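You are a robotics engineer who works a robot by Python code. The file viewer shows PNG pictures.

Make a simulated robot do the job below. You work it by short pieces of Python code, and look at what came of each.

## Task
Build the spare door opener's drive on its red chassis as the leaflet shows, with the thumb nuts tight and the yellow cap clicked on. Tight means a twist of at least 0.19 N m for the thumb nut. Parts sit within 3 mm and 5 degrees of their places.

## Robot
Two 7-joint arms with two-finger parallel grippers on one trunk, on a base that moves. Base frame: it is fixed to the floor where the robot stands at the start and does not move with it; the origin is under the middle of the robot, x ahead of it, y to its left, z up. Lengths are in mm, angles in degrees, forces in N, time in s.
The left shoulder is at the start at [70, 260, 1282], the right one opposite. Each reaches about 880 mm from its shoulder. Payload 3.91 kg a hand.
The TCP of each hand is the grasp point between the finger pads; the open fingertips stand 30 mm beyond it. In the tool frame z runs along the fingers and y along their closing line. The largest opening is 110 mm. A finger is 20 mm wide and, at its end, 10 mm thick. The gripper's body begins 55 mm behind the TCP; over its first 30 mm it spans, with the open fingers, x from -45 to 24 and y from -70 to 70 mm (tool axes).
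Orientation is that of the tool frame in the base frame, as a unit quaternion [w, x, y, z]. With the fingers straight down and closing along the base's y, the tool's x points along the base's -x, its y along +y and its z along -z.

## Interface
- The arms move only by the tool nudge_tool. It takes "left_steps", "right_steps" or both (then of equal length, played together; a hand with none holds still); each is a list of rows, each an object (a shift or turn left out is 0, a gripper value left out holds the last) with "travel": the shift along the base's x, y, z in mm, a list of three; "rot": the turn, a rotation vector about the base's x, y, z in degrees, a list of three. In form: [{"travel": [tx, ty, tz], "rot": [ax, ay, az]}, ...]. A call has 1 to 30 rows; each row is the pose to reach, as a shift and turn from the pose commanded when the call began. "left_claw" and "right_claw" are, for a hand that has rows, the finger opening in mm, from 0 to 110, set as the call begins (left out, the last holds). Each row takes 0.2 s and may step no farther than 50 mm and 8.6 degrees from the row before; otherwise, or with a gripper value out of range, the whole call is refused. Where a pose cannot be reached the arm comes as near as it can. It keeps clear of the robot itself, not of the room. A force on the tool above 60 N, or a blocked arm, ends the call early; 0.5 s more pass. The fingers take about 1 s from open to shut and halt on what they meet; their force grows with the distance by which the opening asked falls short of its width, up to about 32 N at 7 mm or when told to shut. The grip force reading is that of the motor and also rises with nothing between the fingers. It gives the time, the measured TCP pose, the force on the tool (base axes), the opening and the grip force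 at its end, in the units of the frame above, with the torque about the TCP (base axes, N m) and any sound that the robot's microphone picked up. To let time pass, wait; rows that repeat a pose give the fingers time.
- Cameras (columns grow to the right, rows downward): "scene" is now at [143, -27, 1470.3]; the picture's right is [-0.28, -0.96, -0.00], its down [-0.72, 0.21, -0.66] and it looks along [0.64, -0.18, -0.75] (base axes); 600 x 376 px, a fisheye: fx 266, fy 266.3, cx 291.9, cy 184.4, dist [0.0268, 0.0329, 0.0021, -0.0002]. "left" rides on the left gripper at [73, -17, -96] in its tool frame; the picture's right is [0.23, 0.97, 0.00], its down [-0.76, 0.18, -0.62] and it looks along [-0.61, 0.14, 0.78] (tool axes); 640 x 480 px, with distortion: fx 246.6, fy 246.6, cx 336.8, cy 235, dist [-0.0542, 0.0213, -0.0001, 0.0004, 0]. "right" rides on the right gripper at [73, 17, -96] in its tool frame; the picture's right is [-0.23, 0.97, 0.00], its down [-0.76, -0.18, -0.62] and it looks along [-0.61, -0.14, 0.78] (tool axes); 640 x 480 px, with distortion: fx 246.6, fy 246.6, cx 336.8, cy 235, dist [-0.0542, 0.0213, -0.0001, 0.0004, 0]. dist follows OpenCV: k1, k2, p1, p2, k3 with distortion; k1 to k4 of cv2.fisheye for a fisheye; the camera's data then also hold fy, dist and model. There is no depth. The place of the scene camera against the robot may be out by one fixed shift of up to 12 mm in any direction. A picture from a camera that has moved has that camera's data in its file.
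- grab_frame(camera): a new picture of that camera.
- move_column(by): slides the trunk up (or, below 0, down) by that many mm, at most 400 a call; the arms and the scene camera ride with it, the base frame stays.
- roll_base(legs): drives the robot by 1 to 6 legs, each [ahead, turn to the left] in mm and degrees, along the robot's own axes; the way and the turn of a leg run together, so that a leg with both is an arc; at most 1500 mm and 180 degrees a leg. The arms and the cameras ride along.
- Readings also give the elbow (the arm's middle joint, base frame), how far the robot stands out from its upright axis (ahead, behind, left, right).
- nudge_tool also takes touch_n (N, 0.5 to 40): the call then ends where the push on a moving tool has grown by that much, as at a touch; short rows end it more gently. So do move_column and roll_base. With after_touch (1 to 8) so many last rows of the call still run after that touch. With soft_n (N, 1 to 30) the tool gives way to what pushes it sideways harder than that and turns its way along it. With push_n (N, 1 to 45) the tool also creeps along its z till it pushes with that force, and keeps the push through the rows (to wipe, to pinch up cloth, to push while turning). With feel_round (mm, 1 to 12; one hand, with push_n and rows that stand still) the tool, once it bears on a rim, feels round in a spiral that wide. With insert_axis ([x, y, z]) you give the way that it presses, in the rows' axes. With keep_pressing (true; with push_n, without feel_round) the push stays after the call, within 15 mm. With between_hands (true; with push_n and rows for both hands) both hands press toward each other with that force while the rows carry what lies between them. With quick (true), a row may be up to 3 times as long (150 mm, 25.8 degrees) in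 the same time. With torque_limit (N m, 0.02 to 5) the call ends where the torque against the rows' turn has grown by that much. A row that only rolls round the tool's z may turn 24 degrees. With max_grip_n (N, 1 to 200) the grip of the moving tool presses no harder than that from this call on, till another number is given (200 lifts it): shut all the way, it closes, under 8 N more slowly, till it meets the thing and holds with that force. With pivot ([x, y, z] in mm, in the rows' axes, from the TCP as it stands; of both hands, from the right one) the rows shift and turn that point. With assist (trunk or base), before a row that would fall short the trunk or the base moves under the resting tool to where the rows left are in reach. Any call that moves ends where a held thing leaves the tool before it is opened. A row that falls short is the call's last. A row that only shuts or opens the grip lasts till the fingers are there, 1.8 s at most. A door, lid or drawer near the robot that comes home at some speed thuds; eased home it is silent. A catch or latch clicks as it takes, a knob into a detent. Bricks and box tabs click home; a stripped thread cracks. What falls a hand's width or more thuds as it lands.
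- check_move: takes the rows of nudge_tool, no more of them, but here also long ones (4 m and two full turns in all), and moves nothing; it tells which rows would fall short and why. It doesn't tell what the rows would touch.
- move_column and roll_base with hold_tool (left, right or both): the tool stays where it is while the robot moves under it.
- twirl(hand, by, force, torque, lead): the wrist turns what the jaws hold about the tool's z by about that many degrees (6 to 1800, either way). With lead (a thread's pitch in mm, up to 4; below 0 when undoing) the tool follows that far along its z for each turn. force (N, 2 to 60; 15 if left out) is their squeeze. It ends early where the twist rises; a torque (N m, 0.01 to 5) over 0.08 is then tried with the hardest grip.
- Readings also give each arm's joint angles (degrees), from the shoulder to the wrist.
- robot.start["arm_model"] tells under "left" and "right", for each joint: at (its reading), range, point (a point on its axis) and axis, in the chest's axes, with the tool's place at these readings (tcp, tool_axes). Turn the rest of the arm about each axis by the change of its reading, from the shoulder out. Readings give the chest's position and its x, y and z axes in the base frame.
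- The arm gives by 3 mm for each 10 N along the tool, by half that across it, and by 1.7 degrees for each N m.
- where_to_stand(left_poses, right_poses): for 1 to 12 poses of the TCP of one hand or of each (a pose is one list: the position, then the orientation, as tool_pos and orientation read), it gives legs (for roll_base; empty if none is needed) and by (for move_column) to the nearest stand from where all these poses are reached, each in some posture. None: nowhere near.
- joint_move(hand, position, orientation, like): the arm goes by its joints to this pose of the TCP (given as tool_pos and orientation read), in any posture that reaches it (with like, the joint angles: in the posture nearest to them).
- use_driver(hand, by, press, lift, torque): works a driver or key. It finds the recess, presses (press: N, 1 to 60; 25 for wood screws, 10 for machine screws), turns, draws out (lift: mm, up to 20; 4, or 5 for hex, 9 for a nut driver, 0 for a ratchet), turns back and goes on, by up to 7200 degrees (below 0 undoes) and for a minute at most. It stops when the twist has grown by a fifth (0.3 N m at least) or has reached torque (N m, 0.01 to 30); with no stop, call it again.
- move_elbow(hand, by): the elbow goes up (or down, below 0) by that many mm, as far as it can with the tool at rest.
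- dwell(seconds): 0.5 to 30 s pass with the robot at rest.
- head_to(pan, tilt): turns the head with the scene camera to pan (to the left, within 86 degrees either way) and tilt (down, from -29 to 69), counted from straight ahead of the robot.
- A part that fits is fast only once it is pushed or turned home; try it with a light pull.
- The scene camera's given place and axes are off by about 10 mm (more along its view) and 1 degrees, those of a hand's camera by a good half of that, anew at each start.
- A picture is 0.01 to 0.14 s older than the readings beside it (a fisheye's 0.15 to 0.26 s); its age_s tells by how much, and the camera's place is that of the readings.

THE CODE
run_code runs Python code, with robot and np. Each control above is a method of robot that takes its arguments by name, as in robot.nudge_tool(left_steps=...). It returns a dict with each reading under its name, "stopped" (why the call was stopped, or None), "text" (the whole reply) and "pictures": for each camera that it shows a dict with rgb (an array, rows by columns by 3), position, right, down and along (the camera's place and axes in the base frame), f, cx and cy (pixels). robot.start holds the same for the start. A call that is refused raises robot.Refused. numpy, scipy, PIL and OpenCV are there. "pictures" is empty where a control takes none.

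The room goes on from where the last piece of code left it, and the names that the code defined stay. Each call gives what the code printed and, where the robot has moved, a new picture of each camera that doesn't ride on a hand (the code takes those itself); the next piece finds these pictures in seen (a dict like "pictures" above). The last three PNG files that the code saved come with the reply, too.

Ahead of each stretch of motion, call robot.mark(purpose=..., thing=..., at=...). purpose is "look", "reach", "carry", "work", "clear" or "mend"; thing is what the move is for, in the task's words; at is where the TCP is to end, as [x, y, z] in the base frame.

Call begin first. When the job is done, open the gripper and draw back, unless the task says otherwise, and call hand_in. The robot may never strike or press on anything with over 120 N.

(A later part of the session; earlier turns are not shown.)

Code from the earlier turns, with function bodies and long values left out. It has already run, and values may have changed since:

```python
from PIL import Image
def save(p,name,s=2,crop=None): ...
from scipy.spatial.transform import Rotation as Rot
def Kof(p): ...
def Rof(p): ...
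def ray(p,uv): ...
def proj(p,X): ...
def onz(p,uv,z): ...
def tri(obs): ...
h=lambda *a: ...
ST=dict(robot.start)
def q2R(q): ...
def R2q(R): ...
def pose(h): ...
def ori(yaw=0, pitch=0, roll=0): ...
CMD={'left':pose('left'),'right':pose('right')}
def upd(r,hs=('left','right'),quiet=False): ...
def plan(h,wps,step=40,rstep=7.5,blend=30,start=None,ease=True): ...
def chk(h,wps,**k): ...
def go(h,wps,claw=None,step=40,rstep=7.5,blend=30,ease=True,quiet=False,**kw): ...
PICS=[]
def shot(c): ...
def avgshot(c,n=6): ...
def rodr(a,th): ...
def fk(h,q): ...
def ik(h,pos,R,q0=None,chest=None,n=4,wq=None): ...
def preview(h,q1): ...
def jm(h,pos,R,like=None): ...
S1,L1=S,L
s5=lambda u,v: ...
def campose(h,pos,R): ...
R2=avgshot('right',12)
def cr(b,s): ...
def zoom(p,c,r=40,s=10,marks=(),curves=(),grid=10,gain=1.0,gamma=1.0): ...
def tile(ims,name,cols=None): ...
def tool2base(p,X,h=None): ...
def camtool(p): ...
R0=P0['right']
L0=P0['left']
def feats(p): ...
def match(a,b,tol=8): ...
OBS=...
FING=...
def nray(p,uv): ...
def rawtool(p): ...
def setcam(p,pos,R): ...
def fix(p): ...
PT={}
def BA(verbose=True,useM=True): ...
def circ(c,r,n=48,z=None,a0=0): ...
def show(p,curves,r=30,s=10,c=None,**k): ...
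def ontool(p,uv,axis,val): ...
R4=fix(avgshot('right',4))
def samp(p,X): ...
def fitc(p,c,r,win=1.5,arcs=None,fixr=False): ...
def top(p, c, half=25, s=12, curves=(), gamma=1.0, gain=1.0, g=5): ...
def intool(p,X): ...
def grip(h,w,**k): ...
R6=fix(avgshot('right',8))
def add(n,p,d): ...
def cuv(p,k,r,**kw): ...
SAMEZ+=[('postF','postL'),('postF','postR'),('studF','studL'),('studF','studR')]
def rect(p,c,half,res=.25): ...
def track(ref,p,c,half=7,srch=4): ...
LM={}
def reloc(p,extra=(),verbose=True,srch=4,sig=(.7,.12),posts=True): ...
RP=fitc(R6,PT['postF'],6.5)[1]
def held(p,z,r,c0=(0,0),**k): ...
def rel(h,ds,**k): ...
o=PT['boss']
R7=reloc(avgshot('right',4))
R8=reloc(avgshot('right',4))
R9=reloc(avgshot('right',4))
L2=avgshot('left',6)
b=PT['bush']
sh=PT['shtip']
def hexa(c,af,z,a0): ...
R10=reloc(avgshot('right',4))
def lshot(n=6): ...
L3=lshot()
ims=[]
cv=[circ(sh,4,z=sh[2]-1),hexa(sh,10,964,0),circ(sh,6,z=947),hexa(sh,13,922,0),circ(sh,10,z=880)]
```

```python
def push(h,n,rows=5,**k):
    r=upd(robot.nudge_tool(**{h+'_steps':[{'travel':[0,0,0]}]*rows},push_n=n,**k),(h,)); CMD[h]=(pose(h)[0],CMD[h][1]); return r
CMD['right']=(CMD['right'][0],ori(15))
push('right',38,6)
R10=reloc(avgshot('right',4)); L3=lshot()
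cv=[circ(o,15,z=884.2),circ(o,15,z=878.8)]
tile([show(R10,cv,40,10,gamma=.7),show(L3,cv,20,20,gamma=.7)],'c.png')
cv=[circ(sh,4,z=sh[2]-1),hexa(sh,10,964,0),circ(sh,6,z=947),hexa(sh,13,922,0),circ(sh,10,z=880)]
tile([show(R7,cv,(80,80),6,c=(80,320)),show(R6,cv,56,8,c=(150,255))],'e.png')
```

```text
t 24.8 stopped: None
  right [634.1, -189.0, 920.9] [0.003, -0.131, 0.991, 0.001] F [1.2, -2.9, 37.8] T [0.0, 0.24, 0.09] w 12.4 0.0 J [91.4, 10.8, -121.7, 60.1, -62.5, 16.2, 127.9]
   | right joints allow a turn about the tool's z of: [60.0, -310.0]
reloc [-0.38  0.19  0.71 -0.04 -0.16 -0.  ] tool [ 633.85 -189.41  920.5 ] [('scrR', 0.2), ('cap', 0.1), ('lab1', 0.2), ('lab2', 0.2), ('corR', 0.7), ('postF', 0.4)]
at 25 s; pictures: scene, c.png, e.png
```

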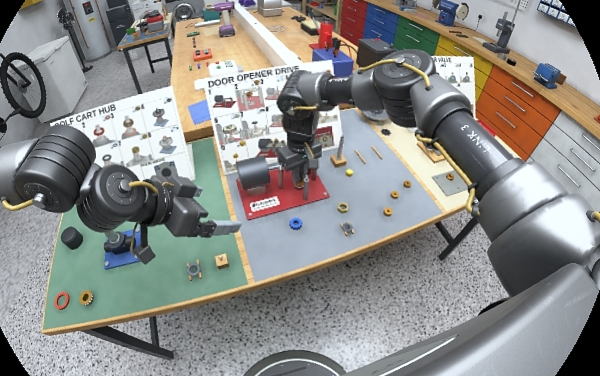

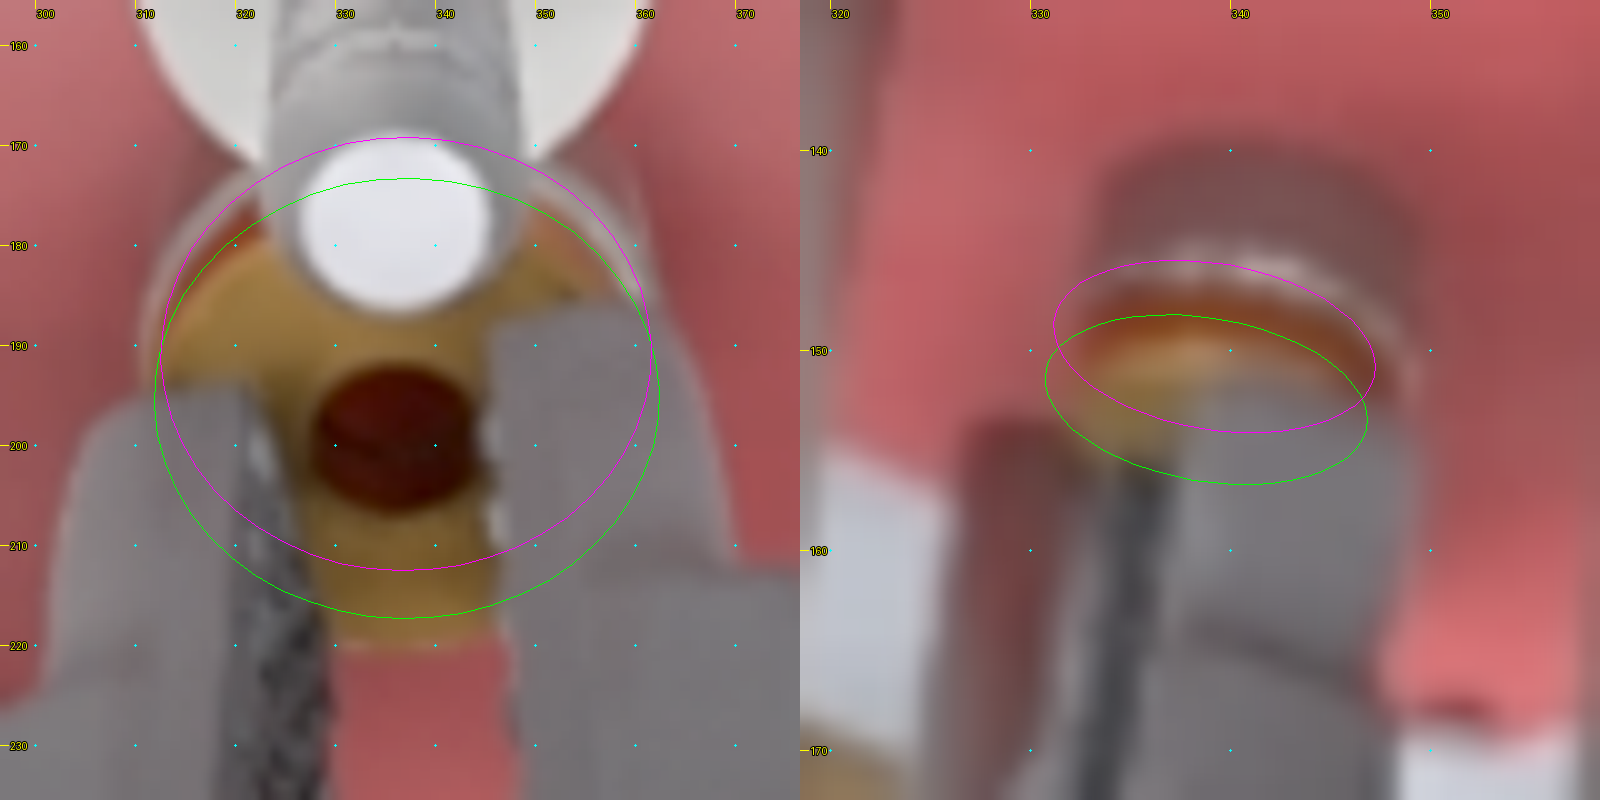

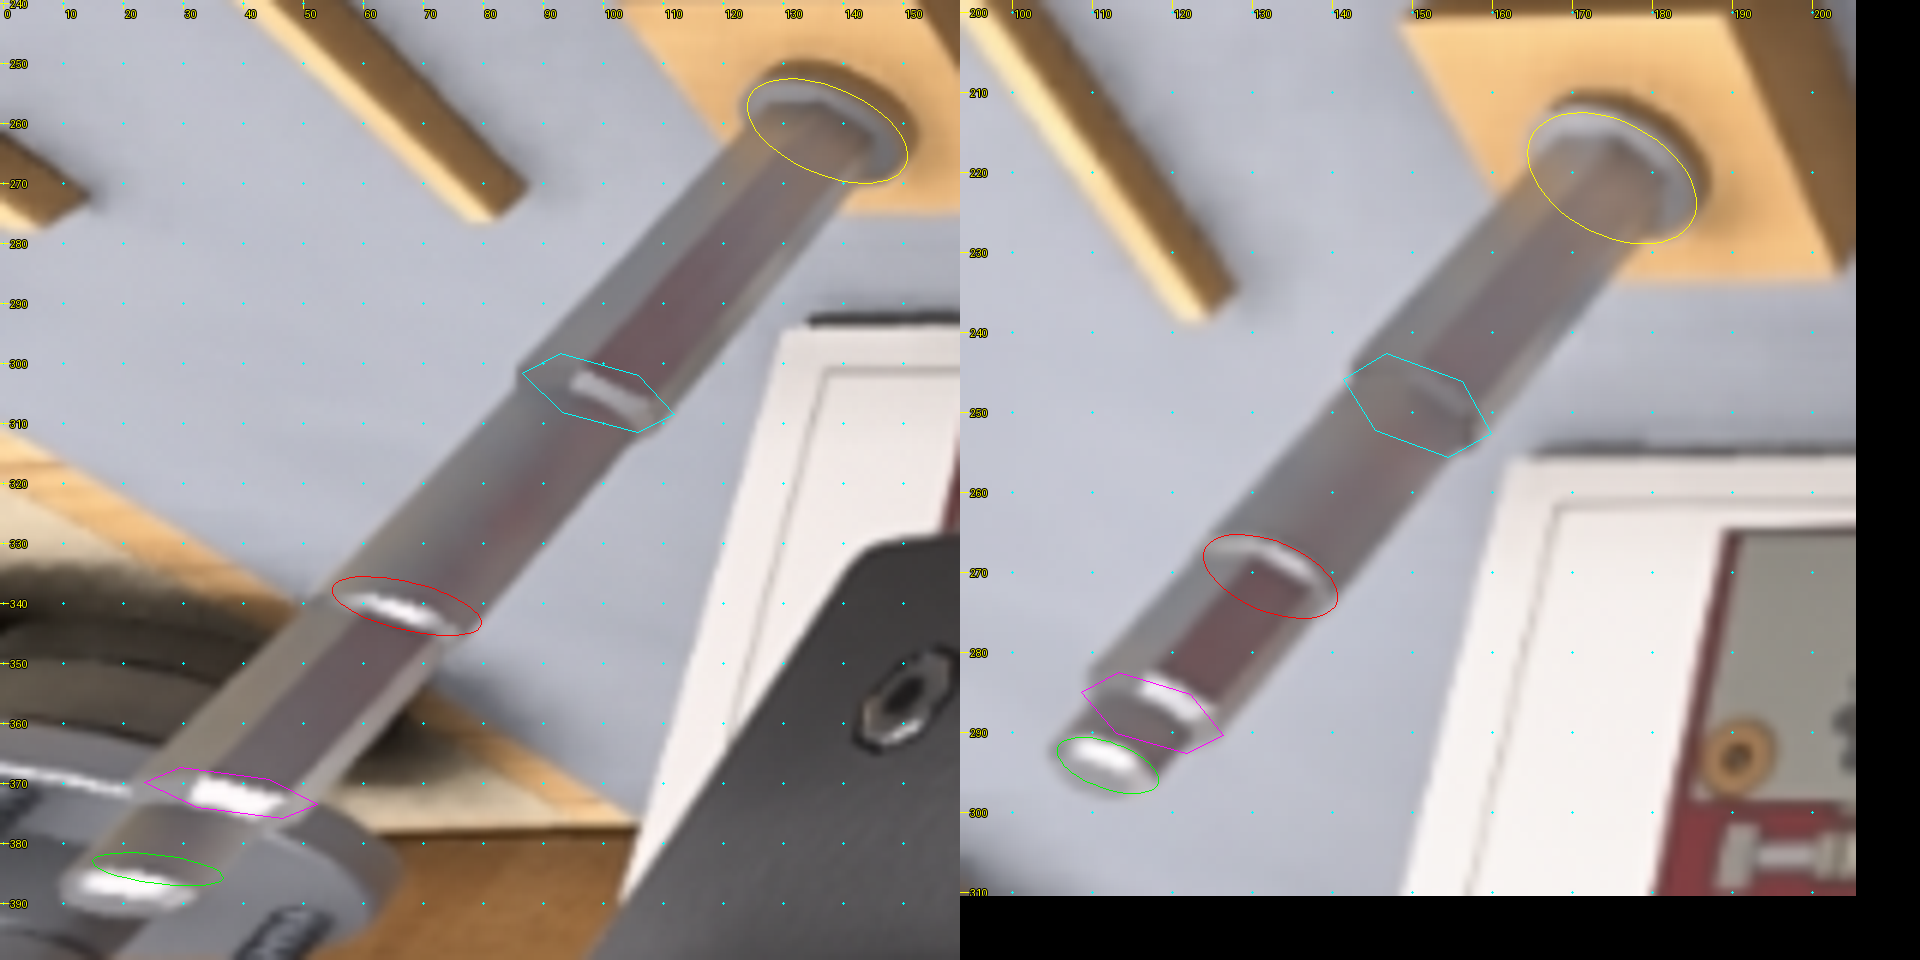

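```python
Ls=[p for p in PICS if p['cam']=='left']; print([(p['id'],p['poses']['right'][0][2]) for p in Ls])
tile([zoom(p,(340,151),15,16,gamma=.7,grid=5) for p in Ls[-7:]],'a.png',4)
S2=avgshot('scene',12)
tile([zoom(S1,(299,180),15,24,grid=5),zoom(S2,(299,180),15,24,grid=5)],'b.png')
save(L3,'c.png',6,(280,120,420,260))
print(ontool(R10,[(321.5,193.7),(345.5,188.5)],0,9.33), ontool(R8,[(307.5,196),(359.5,185)],0,9.33))
```

```text
[(1, np.float64(1200.9)), (5, np.float64(1119.7)), (11, np.float64(982.5)), (13, np.float64(926.1)), (15, np.float64(912.2)), (17, np.float64(912.2)), (19, np.float64(927.1)), (21, np.float64(920.9)), (23, np.float64(920.9))]
[[ 9.33 -6.72 28.98]
 [ 9.33  6.94 29.  ]] [[  9.33 -14.95  29.85]
 [  9.33  14.79  29.57]]
at 25 s; pictures: a.png, b.png, c.png
```

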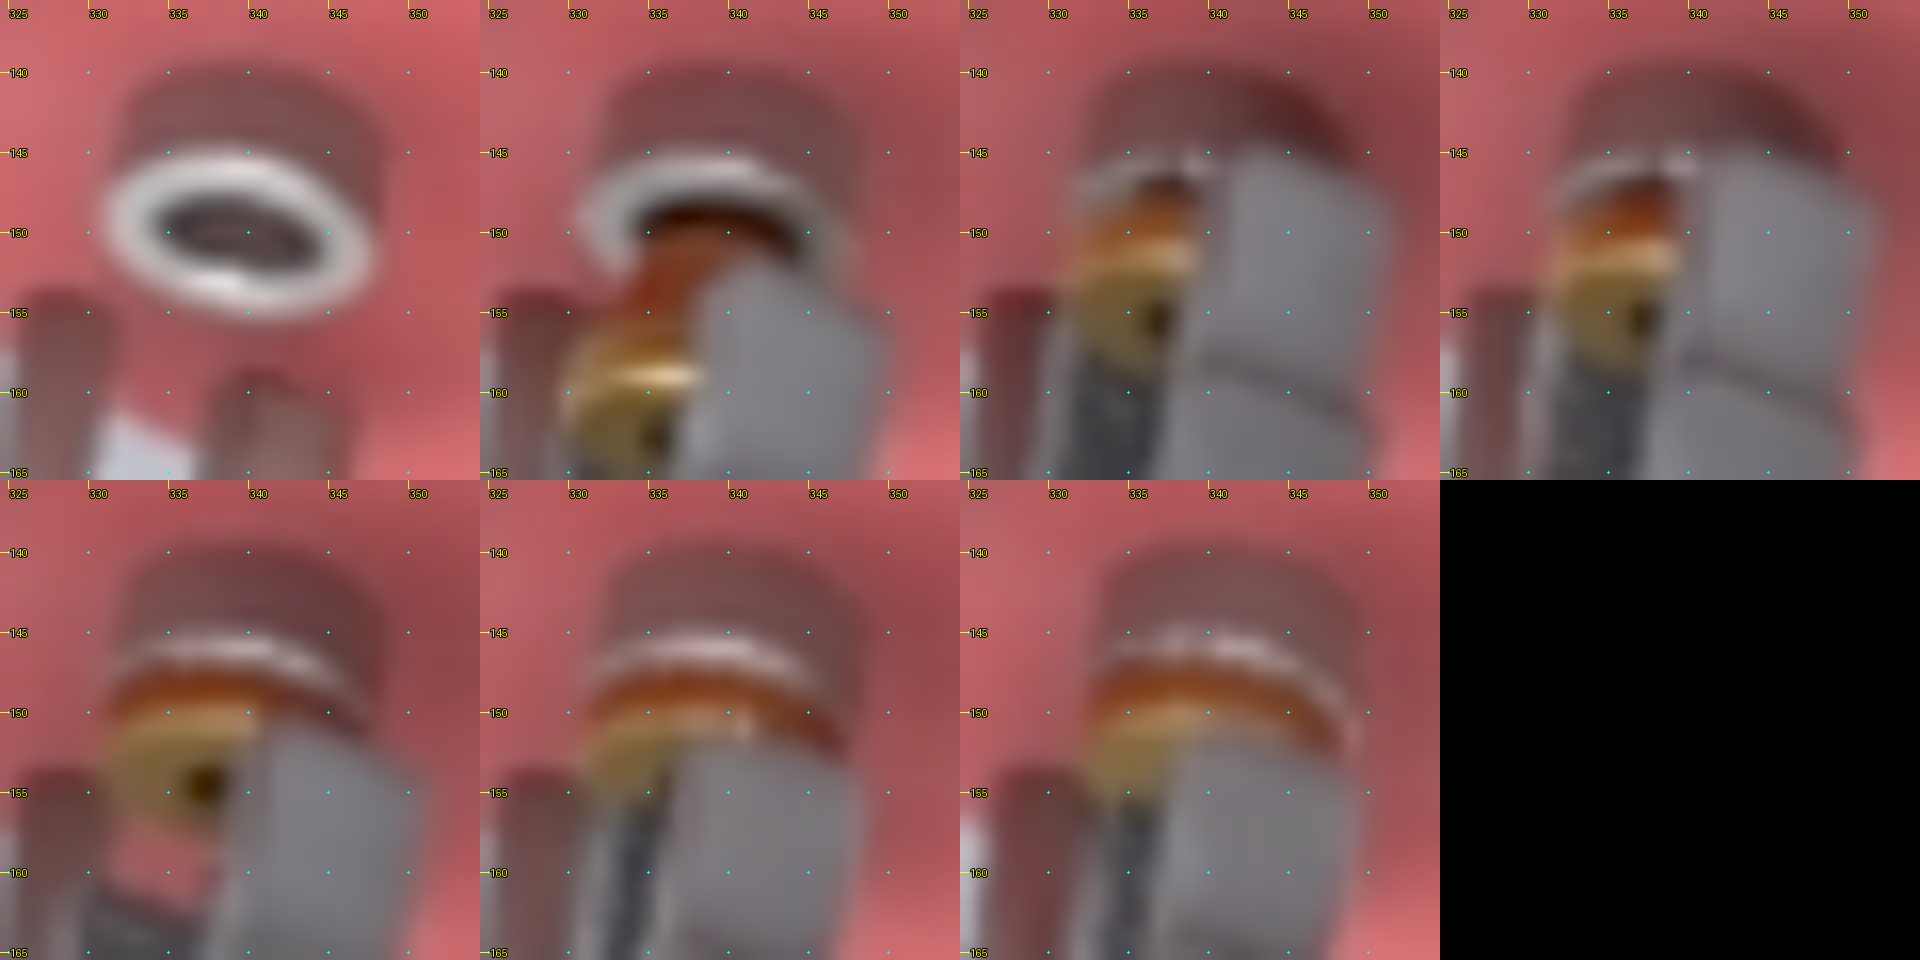

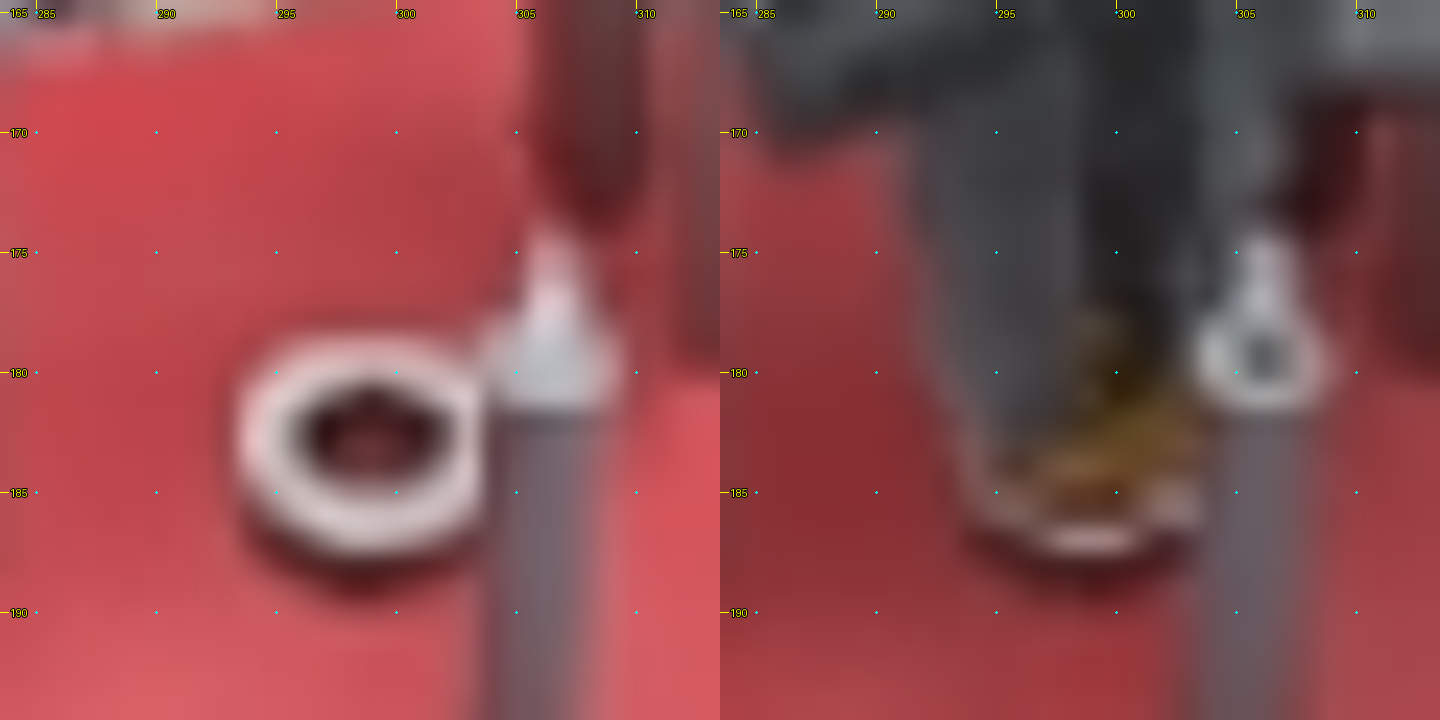

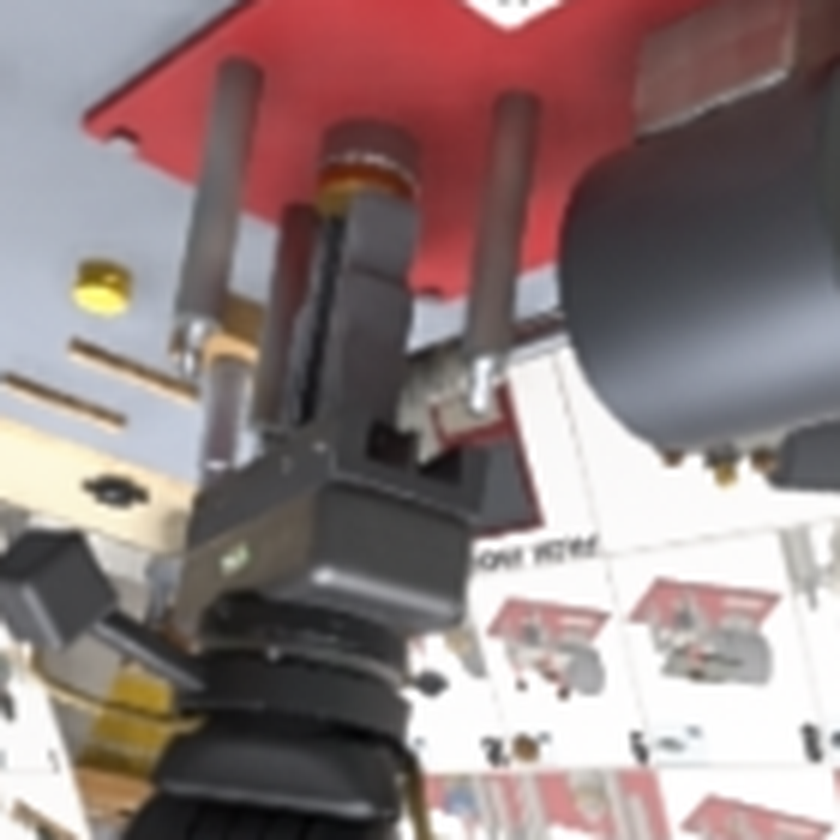

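```python
TIP=33.5
def sync(p,h=None):
    h=h or p['cam']; CMD[h]=(np.array(p['tool'][0]),p['raw'][1])
def unload(h):
    F=np.array(ST[h+'_contact_force']); p,R=pose(h)
    if np.linalg.norm(F)>2.5: p=p-F*np.array([.15,.15,.3])
    CMD[h]=(p,R)
unload('right')
w=[([634,-190,1035],ori(15)),([701.8,-349,1050],ori(15)),([701.8,-349,1012],ori(15))]
chk('right',w)
robot.mark(purpose='reach',thing='shaft',at=[702,-349,962])
go('right',w,claw=34,blend=45)
R11=reloc(avgshot('right',6)); sync(R11)
save(R11,'a.png',2,(0,0,640,400))
L4=lshot(8); tile([show(R11,cv,(50,50),9,c=(336,180)),zoom(L4,(340,151),15,30,gamma=.7,grid=5)],'b.png')
```

```text
10 rows: every row is in reach
t 27.1 stopped: None
  right [702.9, -349.4, 1004.3] [-0.003, -0.132, 0.991, -0.003] F [0.4, 0.4, 0.1] T [0.01, -0.02, -0.01] w 34.5 0.2 J [95.4, 9.8, -145.0, 28.7, -62.9, 48.6, 103.4]
   | right joints allow a turn about the tool's z of: [70.0, -280.0]
reloc [-0.53  0.24  0.11  0.01  0.02  0.02] tool [ 701.74 -348.92 1004.17] [('postR', 0.1)]
at 27 s; pictures: scene, a.png, b.png
```

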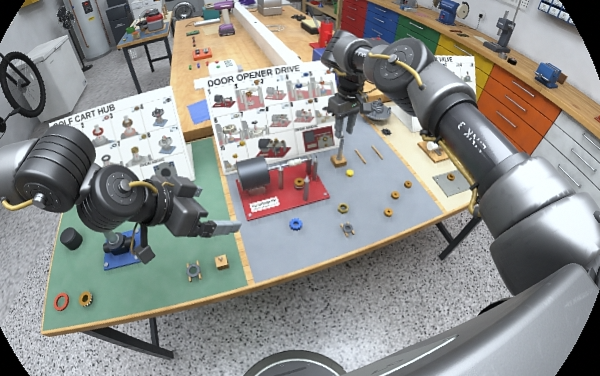

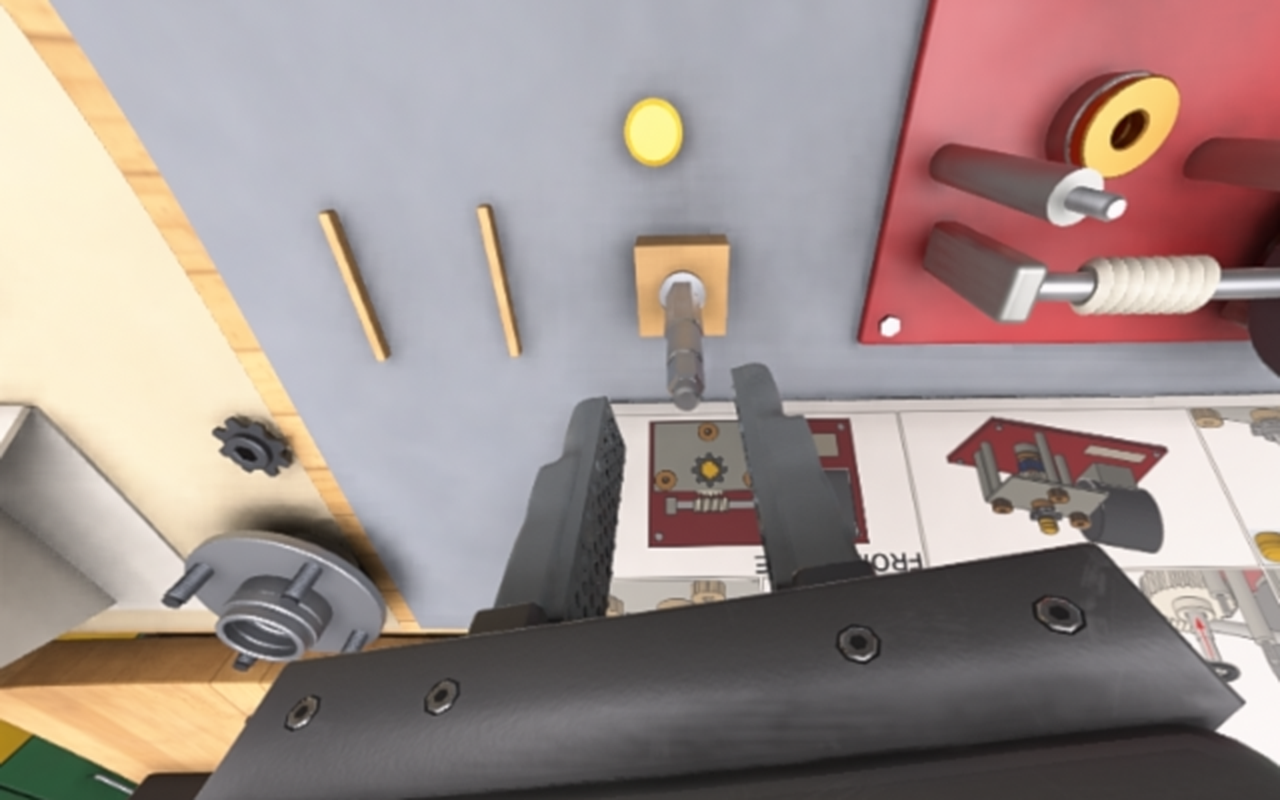

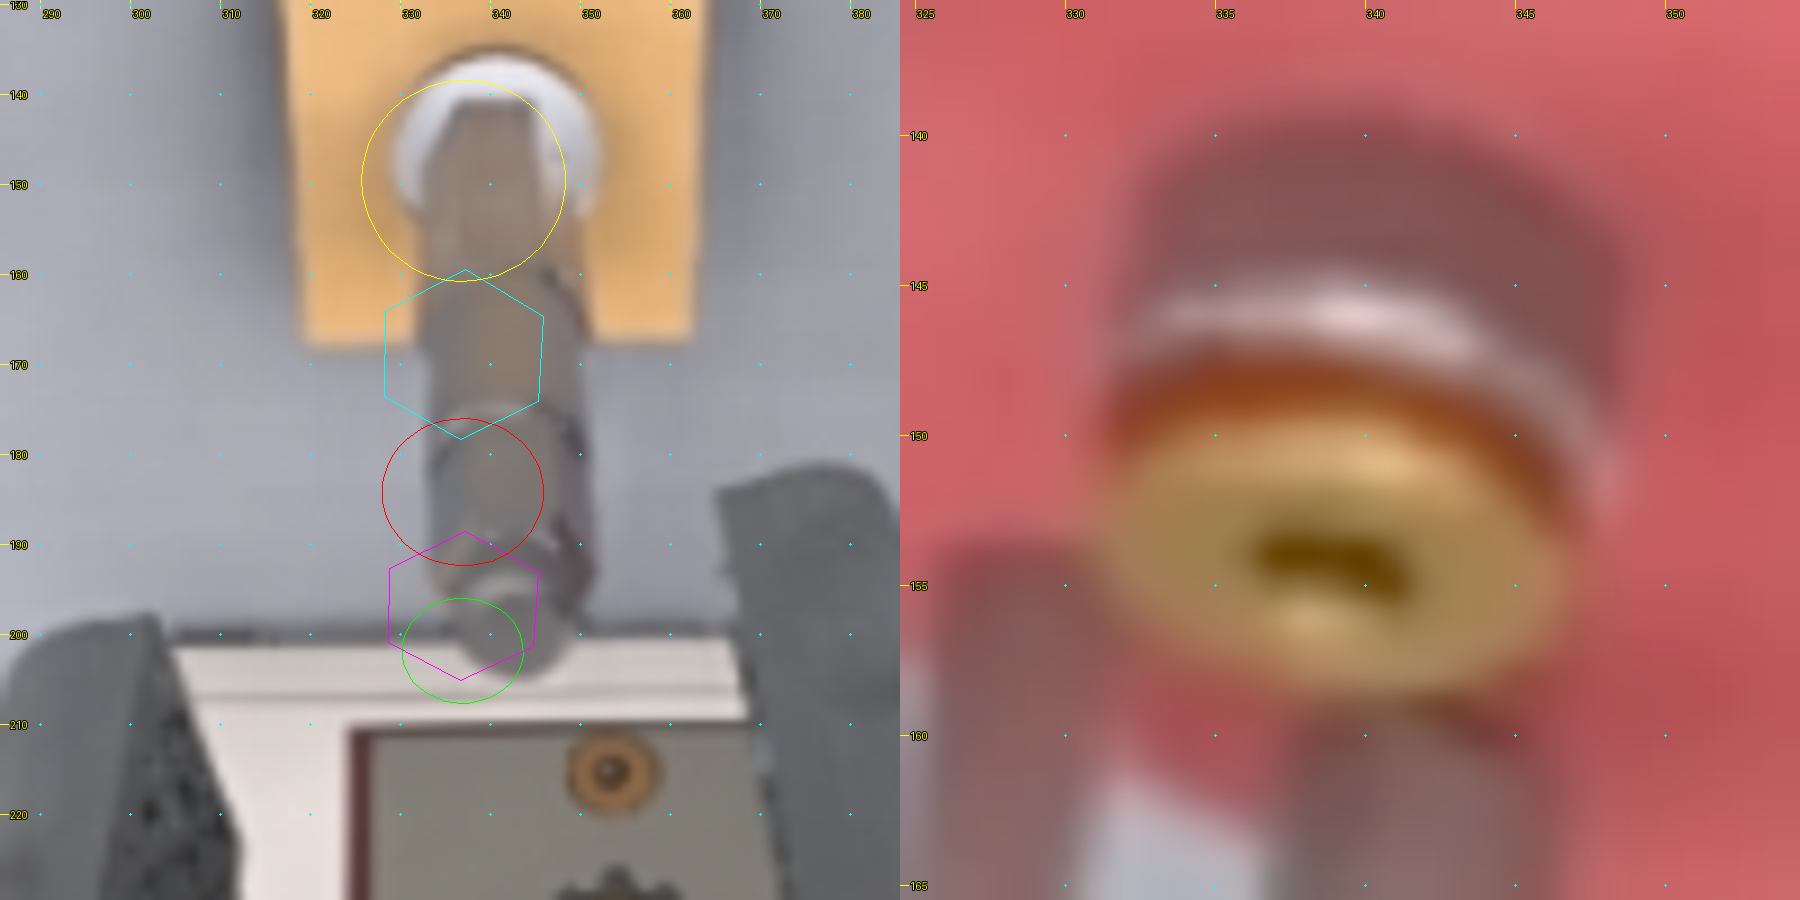

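```python
tile([zoom(R11,(556,70),(45,48),9,gamma=.7),zoom(R11,(126,223),24,18,gamma=.6)],'a.png')
tile([zoom(R11,c,22,8) for c in [(327,66),(445,163),(320,122),(362,121)]]+[zoom(R7,c,22,8) for c in [(105,239),(152,239),(20,387),(331,166)]],'b.png',4)
```

```text
at 27 s; pictures: a.png, b.png
```

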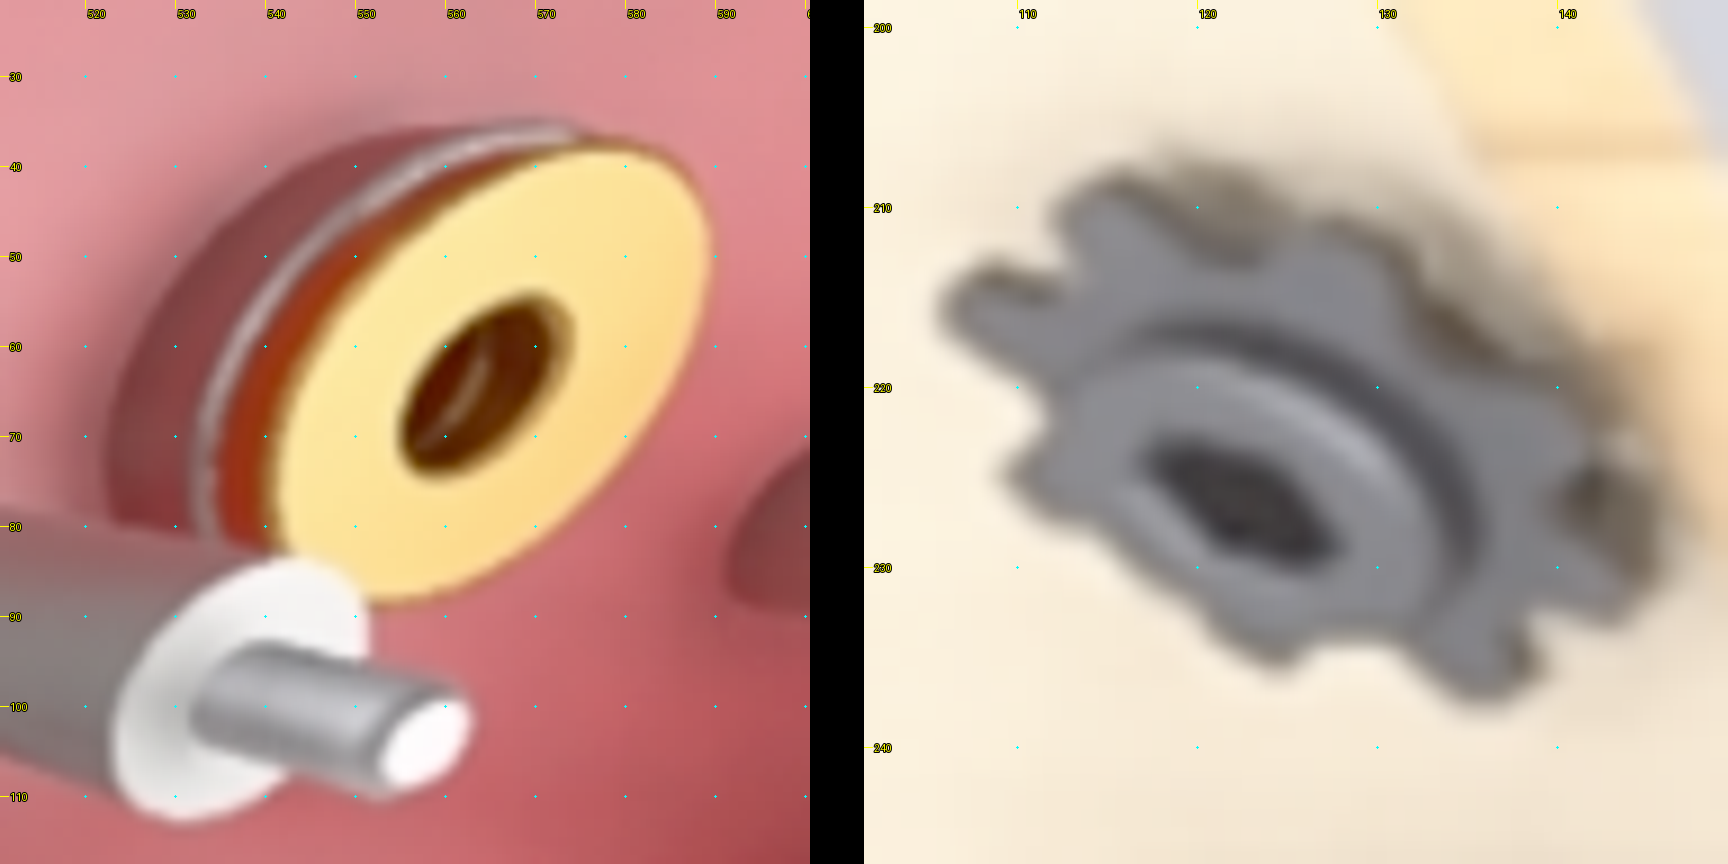

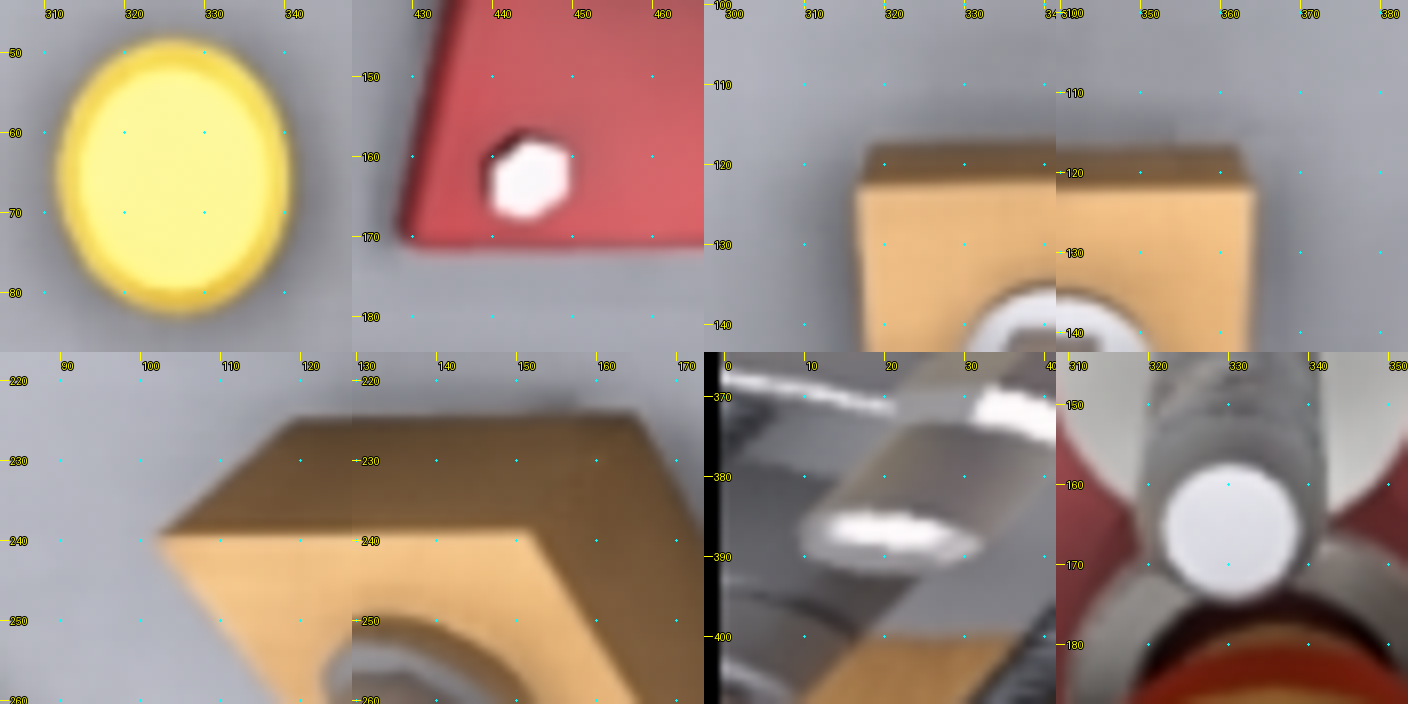

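```python
def tk(p,k): ref,c,hf=LM[k]; return track(ref,p,c,hf)[0]
add('R11',R11,{'cap':(326.2,65.8),'postR':(537.1,98.3),'studR':(557.9,104),'blkA':(316.3,122.7),'blkB':(364.5,121.8),'blkC':(362.3,167.4),'shtip':(342.9,199.8),'bushT':(564.8,64.4),'tabA':(317.5,117.5),'tabB':(362.3,116.7),'spr':(121.8,226.9)})
add('R7',R7,{'blkA':(102,239.2),'blkB':(152,238.6),'tabA':(119,225),'tabB':(165,224),'shtip':(19.6,390.2),'studF':(330.3,165.8),'postF':cuv(R7,'postF',RP),'scrR':tk(R7,'scrR'),'lab1':tk(R7,'lab1'),'lab2':tk(R7,'lab2'),'cap':tk(R7,'cap')})
add('R9',R9,{'studF':cuv(R9,'studF',2.2,win=.8),'postF':cuv(R9,'postF',RP),'scrR':tk(R9,'scrR'),'lab1':tk(R9,'lab1'),'lab2':tk(R9,'lab2'),'cap':tk(R9,'cap'),'bushT':(335.9,196.3)})
add('R6',R6,{'blkA':(148.3,201.3),'blkB':(189,200.1),'blkC':(204,233.2),'tabA':(159.3,191.7),'tabB':(197.6,190.5),'lab1':(447,112),'lab2':(515,108),'spr':(9,276.3)})
add('L1',L1,{'bushT':(338.6,154.7),'spr':(297.9,203)})
OBS['shtip']['R2']=(48.6,23.8); del OBS['shtip']['L1']; del OBS['postL']['L1']
FING['right']=[(a,b,c,w+1.0) for a,b,c,w in FING['right']]+[((321.5,193.7),1,-1,13.4),((345.5,188.5),1,1,13.4)]
SAMEZ+=[('blkA','blkB'),('blkA','blkC'),('lab1','lab2'),('tabA','tabB')]
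BA()
```

```text
cal [ 0.84 -0.08  2.87 -0.21 -0.06  0.34 -2.13 -0.86 -4.68 -0.09 -0.13  0.31 -0.64 -0.15] 
sd [0.31 0.23 0.55 0.1  0.07 0.07 0.84 0.81 0.85 0.1  0.1  0.09 0.15 0.55]
R0 [-0.02  0.45  0.03 -0.    0.09  0.04]
R2 [ 0.    0.31 -0.35  0.06 -0.05 -0.02]
R3 [-0.45 -0.22  0.18 -0.04  0.02  0.02]
L0 [ 0.1   0.03  0.11  0.03 -0.05 -0.01]
L1 [-0.05 -0.   -0.07  0.03  0.04 -0.02]
S1 [ 0.71  8.6  -7.13 -0.09  0.51 -0.81]
R4 [ 0.72 -0.51 -0.21 -0.02 -0.03  0.02]
R6 [-0.28 -0.14  0.54  0.11  0.05 -0.02]
R11 [-0.18 -0.02 -0.02 -0.06  0.03 -0.  ]
R7 [ 0.51 -0.48  0.58  0.01 -0.01  0.02]
R9 [-0.36  0.55 -0.77 -0.04 -0.09  0.02]
nutA [ 465.87 -402.72  871.77] [('R3', 0.18), ('R0', 0.21), ('L1', 0.08), ('L0', 0.09), ('S1', 0.73), ('R4', 0.12)]
nutB [ 515.25 -457.01  872.09] [('R3', 0.08), ('R0', 0.06), ('L0', 0.11), ('S1', 0.36), ('R4', 0.06)]
nutC [ 541.43 -524.8   870.98] [('R3', 0.27), ('R0', 0.22), ('L0', 0.12), ('S1', 0.31), ('R4', 0.26)]
bush [ 533.67 -388.45  879.77] [('R3', 0.13), ('R0', 0.17), ('L1', 0.3), ('L0', 0.18), ('S1', 0.17), ('R4', 0.07)]
washer [ 455.32 -267.85  869.45] [('R3', 0.15), ('R0', 0.02), ('L1', 0.17), ('L0', 0.06), ('S1', 0.52)]
hex [ 520.97 -283.7   870.66] [('R3', 0.03), ('L1', 0.06), ('S1', 0.19), ('R4', 0.05)]
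cap [ 639.82 -359.91  871.49] [('R3', 0.17), ('R0', 0.55), ('L1', 0.5), ('S1', 0.5), ('R6', 0.1), ('R11', 0.36), ('R7', 0.13), ('R9', 0.09)]
scrL [570.52 -28.79 870.54] [('R0', 0.48), ('L1', 0.21), ('L0', 0.09), ('S1', 0.2), ('R6', 0.16)]
scrR [ 580.79 -252.21  870.65] [('R3', 0.14), ('S1', 0.22), ('R4', 0.11), ('R6', 0.04), ('R7', 0.03), ('R9', 0.05)]
boss [ 632.2  -189.48  879.62] [('R3', 0.04), ('L1', 0.07), ('L0', 0.22), ('S1', 0.25), ('R6', 0.04)]
blue [ 509.38 -140.72  869.91] [('R0', 0.12), ('L1', 0.18), ('L0', 0.2), ('S1', 0.19)]
postF [ 581.87 -191.7   946.73] [('R3', 0.13), ('R0', 0.18), ('L1', 0.18), ('R6', 0.12), ('R7', 0.12), ('R9', 0.03)]
studF [ 581.91 -191.64  962.63] [('R3', 0.05), ('R0', 0.15), ('R6', 0.03), ('R7', 0.08), ('R9', 0.07)]
pbush [ 525.36 -709.11  865.6 ] [('R0', 0.02), ('S1', 0.04)]
postR [ 646.16 -240.75  947.18] [('R6', 0.13), ('L1', 0.35), ('R11', 0.1)]
studR [ 646.21 -240.68  963.03] [('R6', 0.05), ('L1', 0.27), ('R11', 0.07)]
postL [ 641.24 -136.87  947.13] [('R6', 0.04), ('R0', 0.15)]
studL [ 641.92 -136.36  962.06] [('R6', 0.15), ('R0', 0.05), ('L1', 0.38)]
shtip [ 699.12 -346.15  973.4 ] [('R6', 0.44), ('R2', 0.26), ('R11', 0.15), ('R7', 0.3)]
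blkA [ 680.54 -367.79  878.5 ] [('R11', 0.11), ('R7', 0.11), ('R6', 0.24)]
blkB [ 678.42 -327.5   878.89] [('R11', 0.02), ('R7', 0.09), ('R6', 0.12)]
blkC [ 718.71 -325.72  878.49] [('R11', 0.16), ('R6', 0.19)]
bushT [ 632.24 -189.89  888.88] [('R11', 0.0), ('R9', 0.09), ('L1', 0.28)]
tabA [ 680.79 -367.98  859.55] [('R11', 0.24), ('R7', 0.15), ('R6', 0.19)]
tabB [ 678.63 -327.81  859.92] [('R11', 0.02), ('R7', 0.09), ('R6', 0.12)]
spr [ 802.92 -603.06  869.55] [('R11', 0.09), ('R6', 0.38), ('L1', 0.45)]
lab1 [ 599.63 -102.98  865.28] [('R7', 0.09), ('R9', 0.07), ('R6', 0.07)]
lab2 [594.26 -49.14 865.52] [('R7', 0.08), ('R9', 0.08), ('R6', 0.02)]
[0.17, 0.14, 0.31, 0.57, 0.62, 0.3, 0.4, 0.49, 0.54]
at 27 s; pictures: none, as the robot has not moved
```

```python
o=PT['boss'];bt=PT['bushT'];b=PT['bush']
print(fitc(R11,bt-[0,0,.5],15,arcs=[(0,180)]))
tile([show(R11,[circ(bt,15,z=bt[2]-.7),circ(bt,15,z=bt[2]-6),circ(o,16),circ(o,16,z=865.6)],(45,40),10,c=(556,66),gamma=.7),
 show(R4,[circ(b,15,z=b[2]-.7),circ(b,15,z=b[2]-6),circ(b,10,z=859.7)],40,10,gamma=.7)],'a.png')
tile([show(p,[circ(b,15,z=b[2]-.7),circ(b,15,z=b[2]-6),circ(b,10,z=859.7)],14,20,gamma=.7) for p in (L1,L0,R0)],'b.png')
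```

```text
(array([ 632.49, -189.56,  888.38]), np.float64(14.102889193416553))
at 27 s; pictures: a.png, b.png
```

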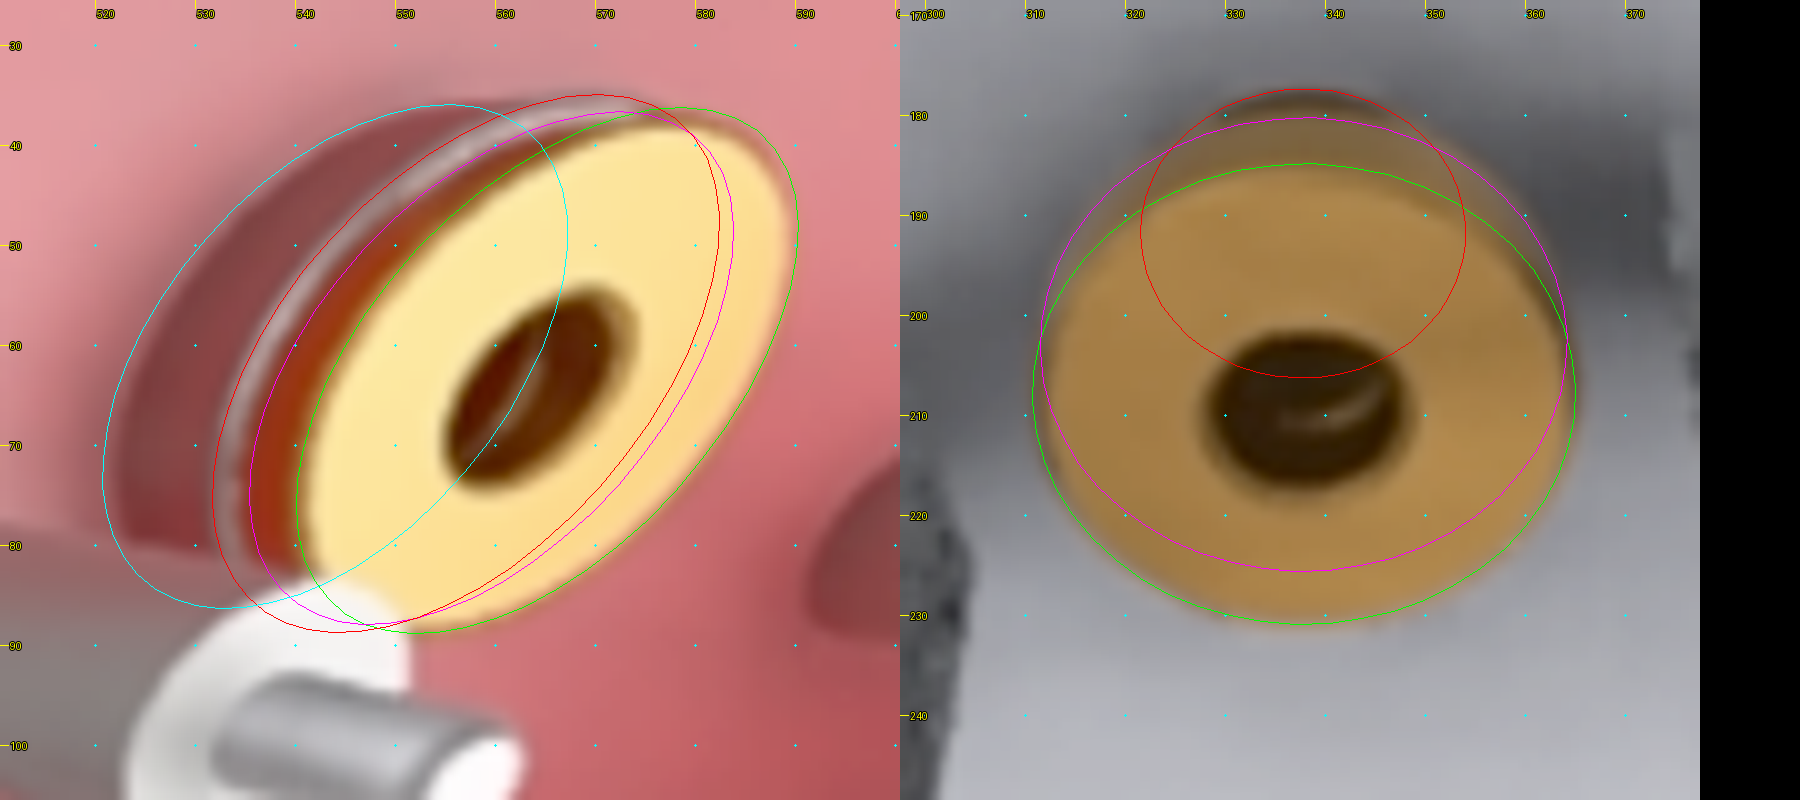

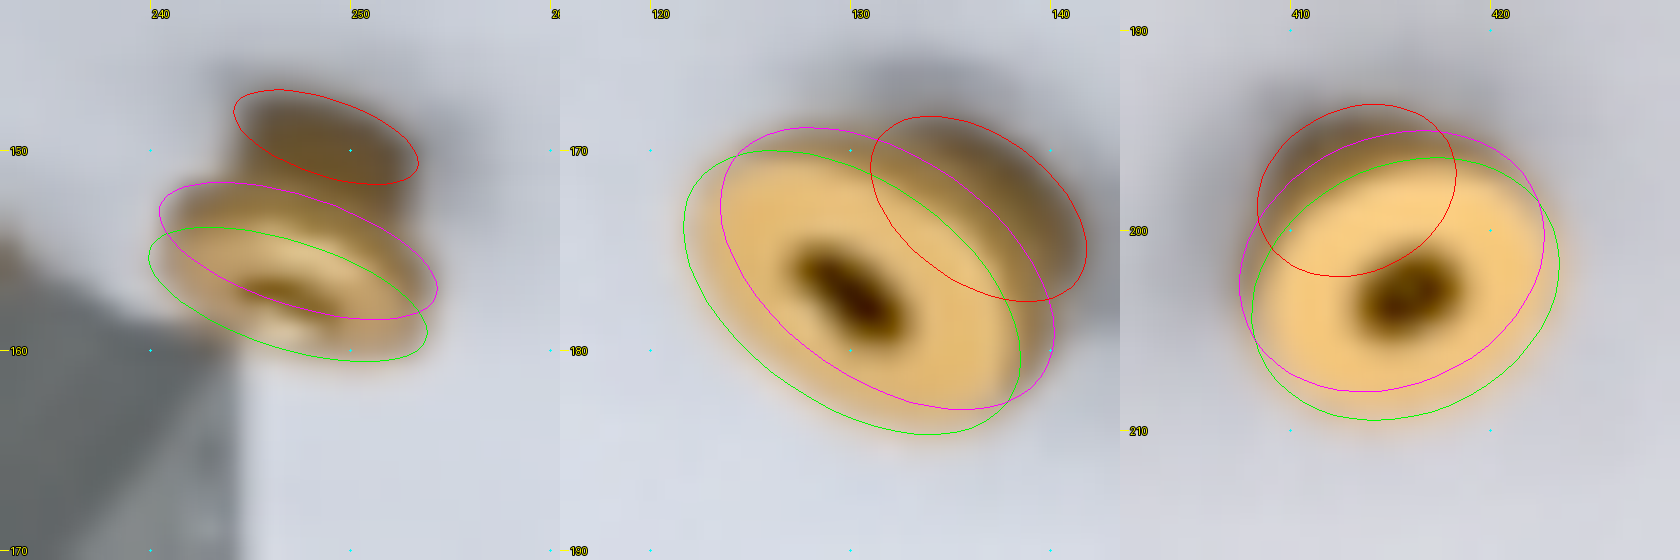

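```python
TIP=32.5
def relm():
    for k in list(LM):
        if k in PT: LM[k]=(LM[k][0],PT[k],LM[k][2])
for k in('corR','corL'): LM.pop(k,None)
LM['cap']=(R11,PT['cap'],12); relm(); RP=fitc(R6,PT['postF'],7)[1]
cc,rc=fitc(R11,[699.5,-346.5,881.5],10,arcs=[(60,300)]); print(cc,rc,RP)
sync(R11); sh=PT['shtip']; tgt=(sh[:2]+cc[:2])/2
go('right',[([tgt[0],tgt[1],990],ori(15)),([tgt[0],tgt[1],964],ori(15))],step=20)
R12=reloc(avgshot('right',4)); c2=fitc(R12,cc,10,arcs=[(70,290)])[0]; print(c2,intool(R12,c2))
if np.abs(intool(R12,c2)[:2]).max()<1.3:
    grip('right',0,max_grip_n=30)
    R13=reloc(avgshot('right',4)); c2=fitc(R13,cc,10,arcs=[(110,250)],fixr=True)[0]; print(c2,intool(R13,c2))
    tile([zoom(R12,(336,200),60,7),zoom(R13,(336,200),60,7)],'a.png')
```

```text
[ 699.85 -346.52  881.5 ] 9.943879535314643 7.118316063443013
t 28.4 stopped: None
  right [699.2, -347.4, 962.3] [-0.001, -0.131, 0.991, 0.002] F [0.9, 0.6, 0.0] T [0.01, -0.01, -0.01] w 34.5 0.1 J [91.1, 10.1, -142.5, 27.3, -60.6, 45.6, 104.1]
   | right joints allow a turn about the tool's z of: [70.0, -280.0]
reloc [-0.11 -0.65  0.8  -0.02  0.02  0.03] tool [ 699.15 -347.99  963.42] [('cap', 0.3), ('postR', 0.1)]
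[ 700.06 -346.4   881.5 ] [-1.32  1.04 81.93]
at 28 s; pictures: scene
```

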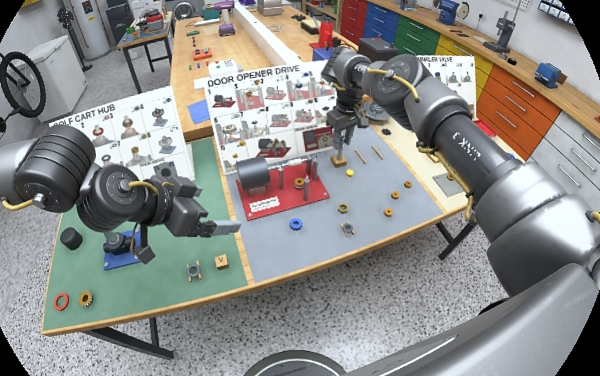

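```python
def gripm(h,d,w=0,**k):
    row={'travel':[float(x) for x in d]}
    r=upd(robot.nudge_tool(**{h+'_steps':[row,row],h+'_claw':w},**k),(h,)); CMD[h]=(CMD[h][0]+np.array(d),CMD[h][1]); return r
sync(R12); gripm('right',[.4,1.3,0],max_grip_n=30)
R13=reloc(avgshot('right',4)); c2=fitc(R13,cc,10,arcs=[(110,250)],fixr=True)[0]; print(c2,intool(R13,c2))
tile([zoom(R12,(336,200),70,6),zoom(R13,(336,200),70,6)],'a.png')
```

```text
t 29.2 stopped: None
  right [700.7, -345.4, 962.3] [-0.001, -0.131, 0.991, 0.002] F [0.4, -0.3, 0.9] T [0.01, -0.01, -0.04] w 11.2 32.1 J [91.1, 10.0, -142.2, 27.5, -60.7, 45.4, 104.1]
   | right joints allow a turn about the tool's z of: [70.0, -280.0]
reloc [-0.8  -0.26  0.6  -0.01  0.01  0.07] tool [ 699.34 -345.82  963.21] [('cap', 0.2), ('postR', 0.1)]
[ 699.71 -346.02  881.5 ] [-0.46 -0.54 81.71]
at 29 s; pictures: scene, a.png
```

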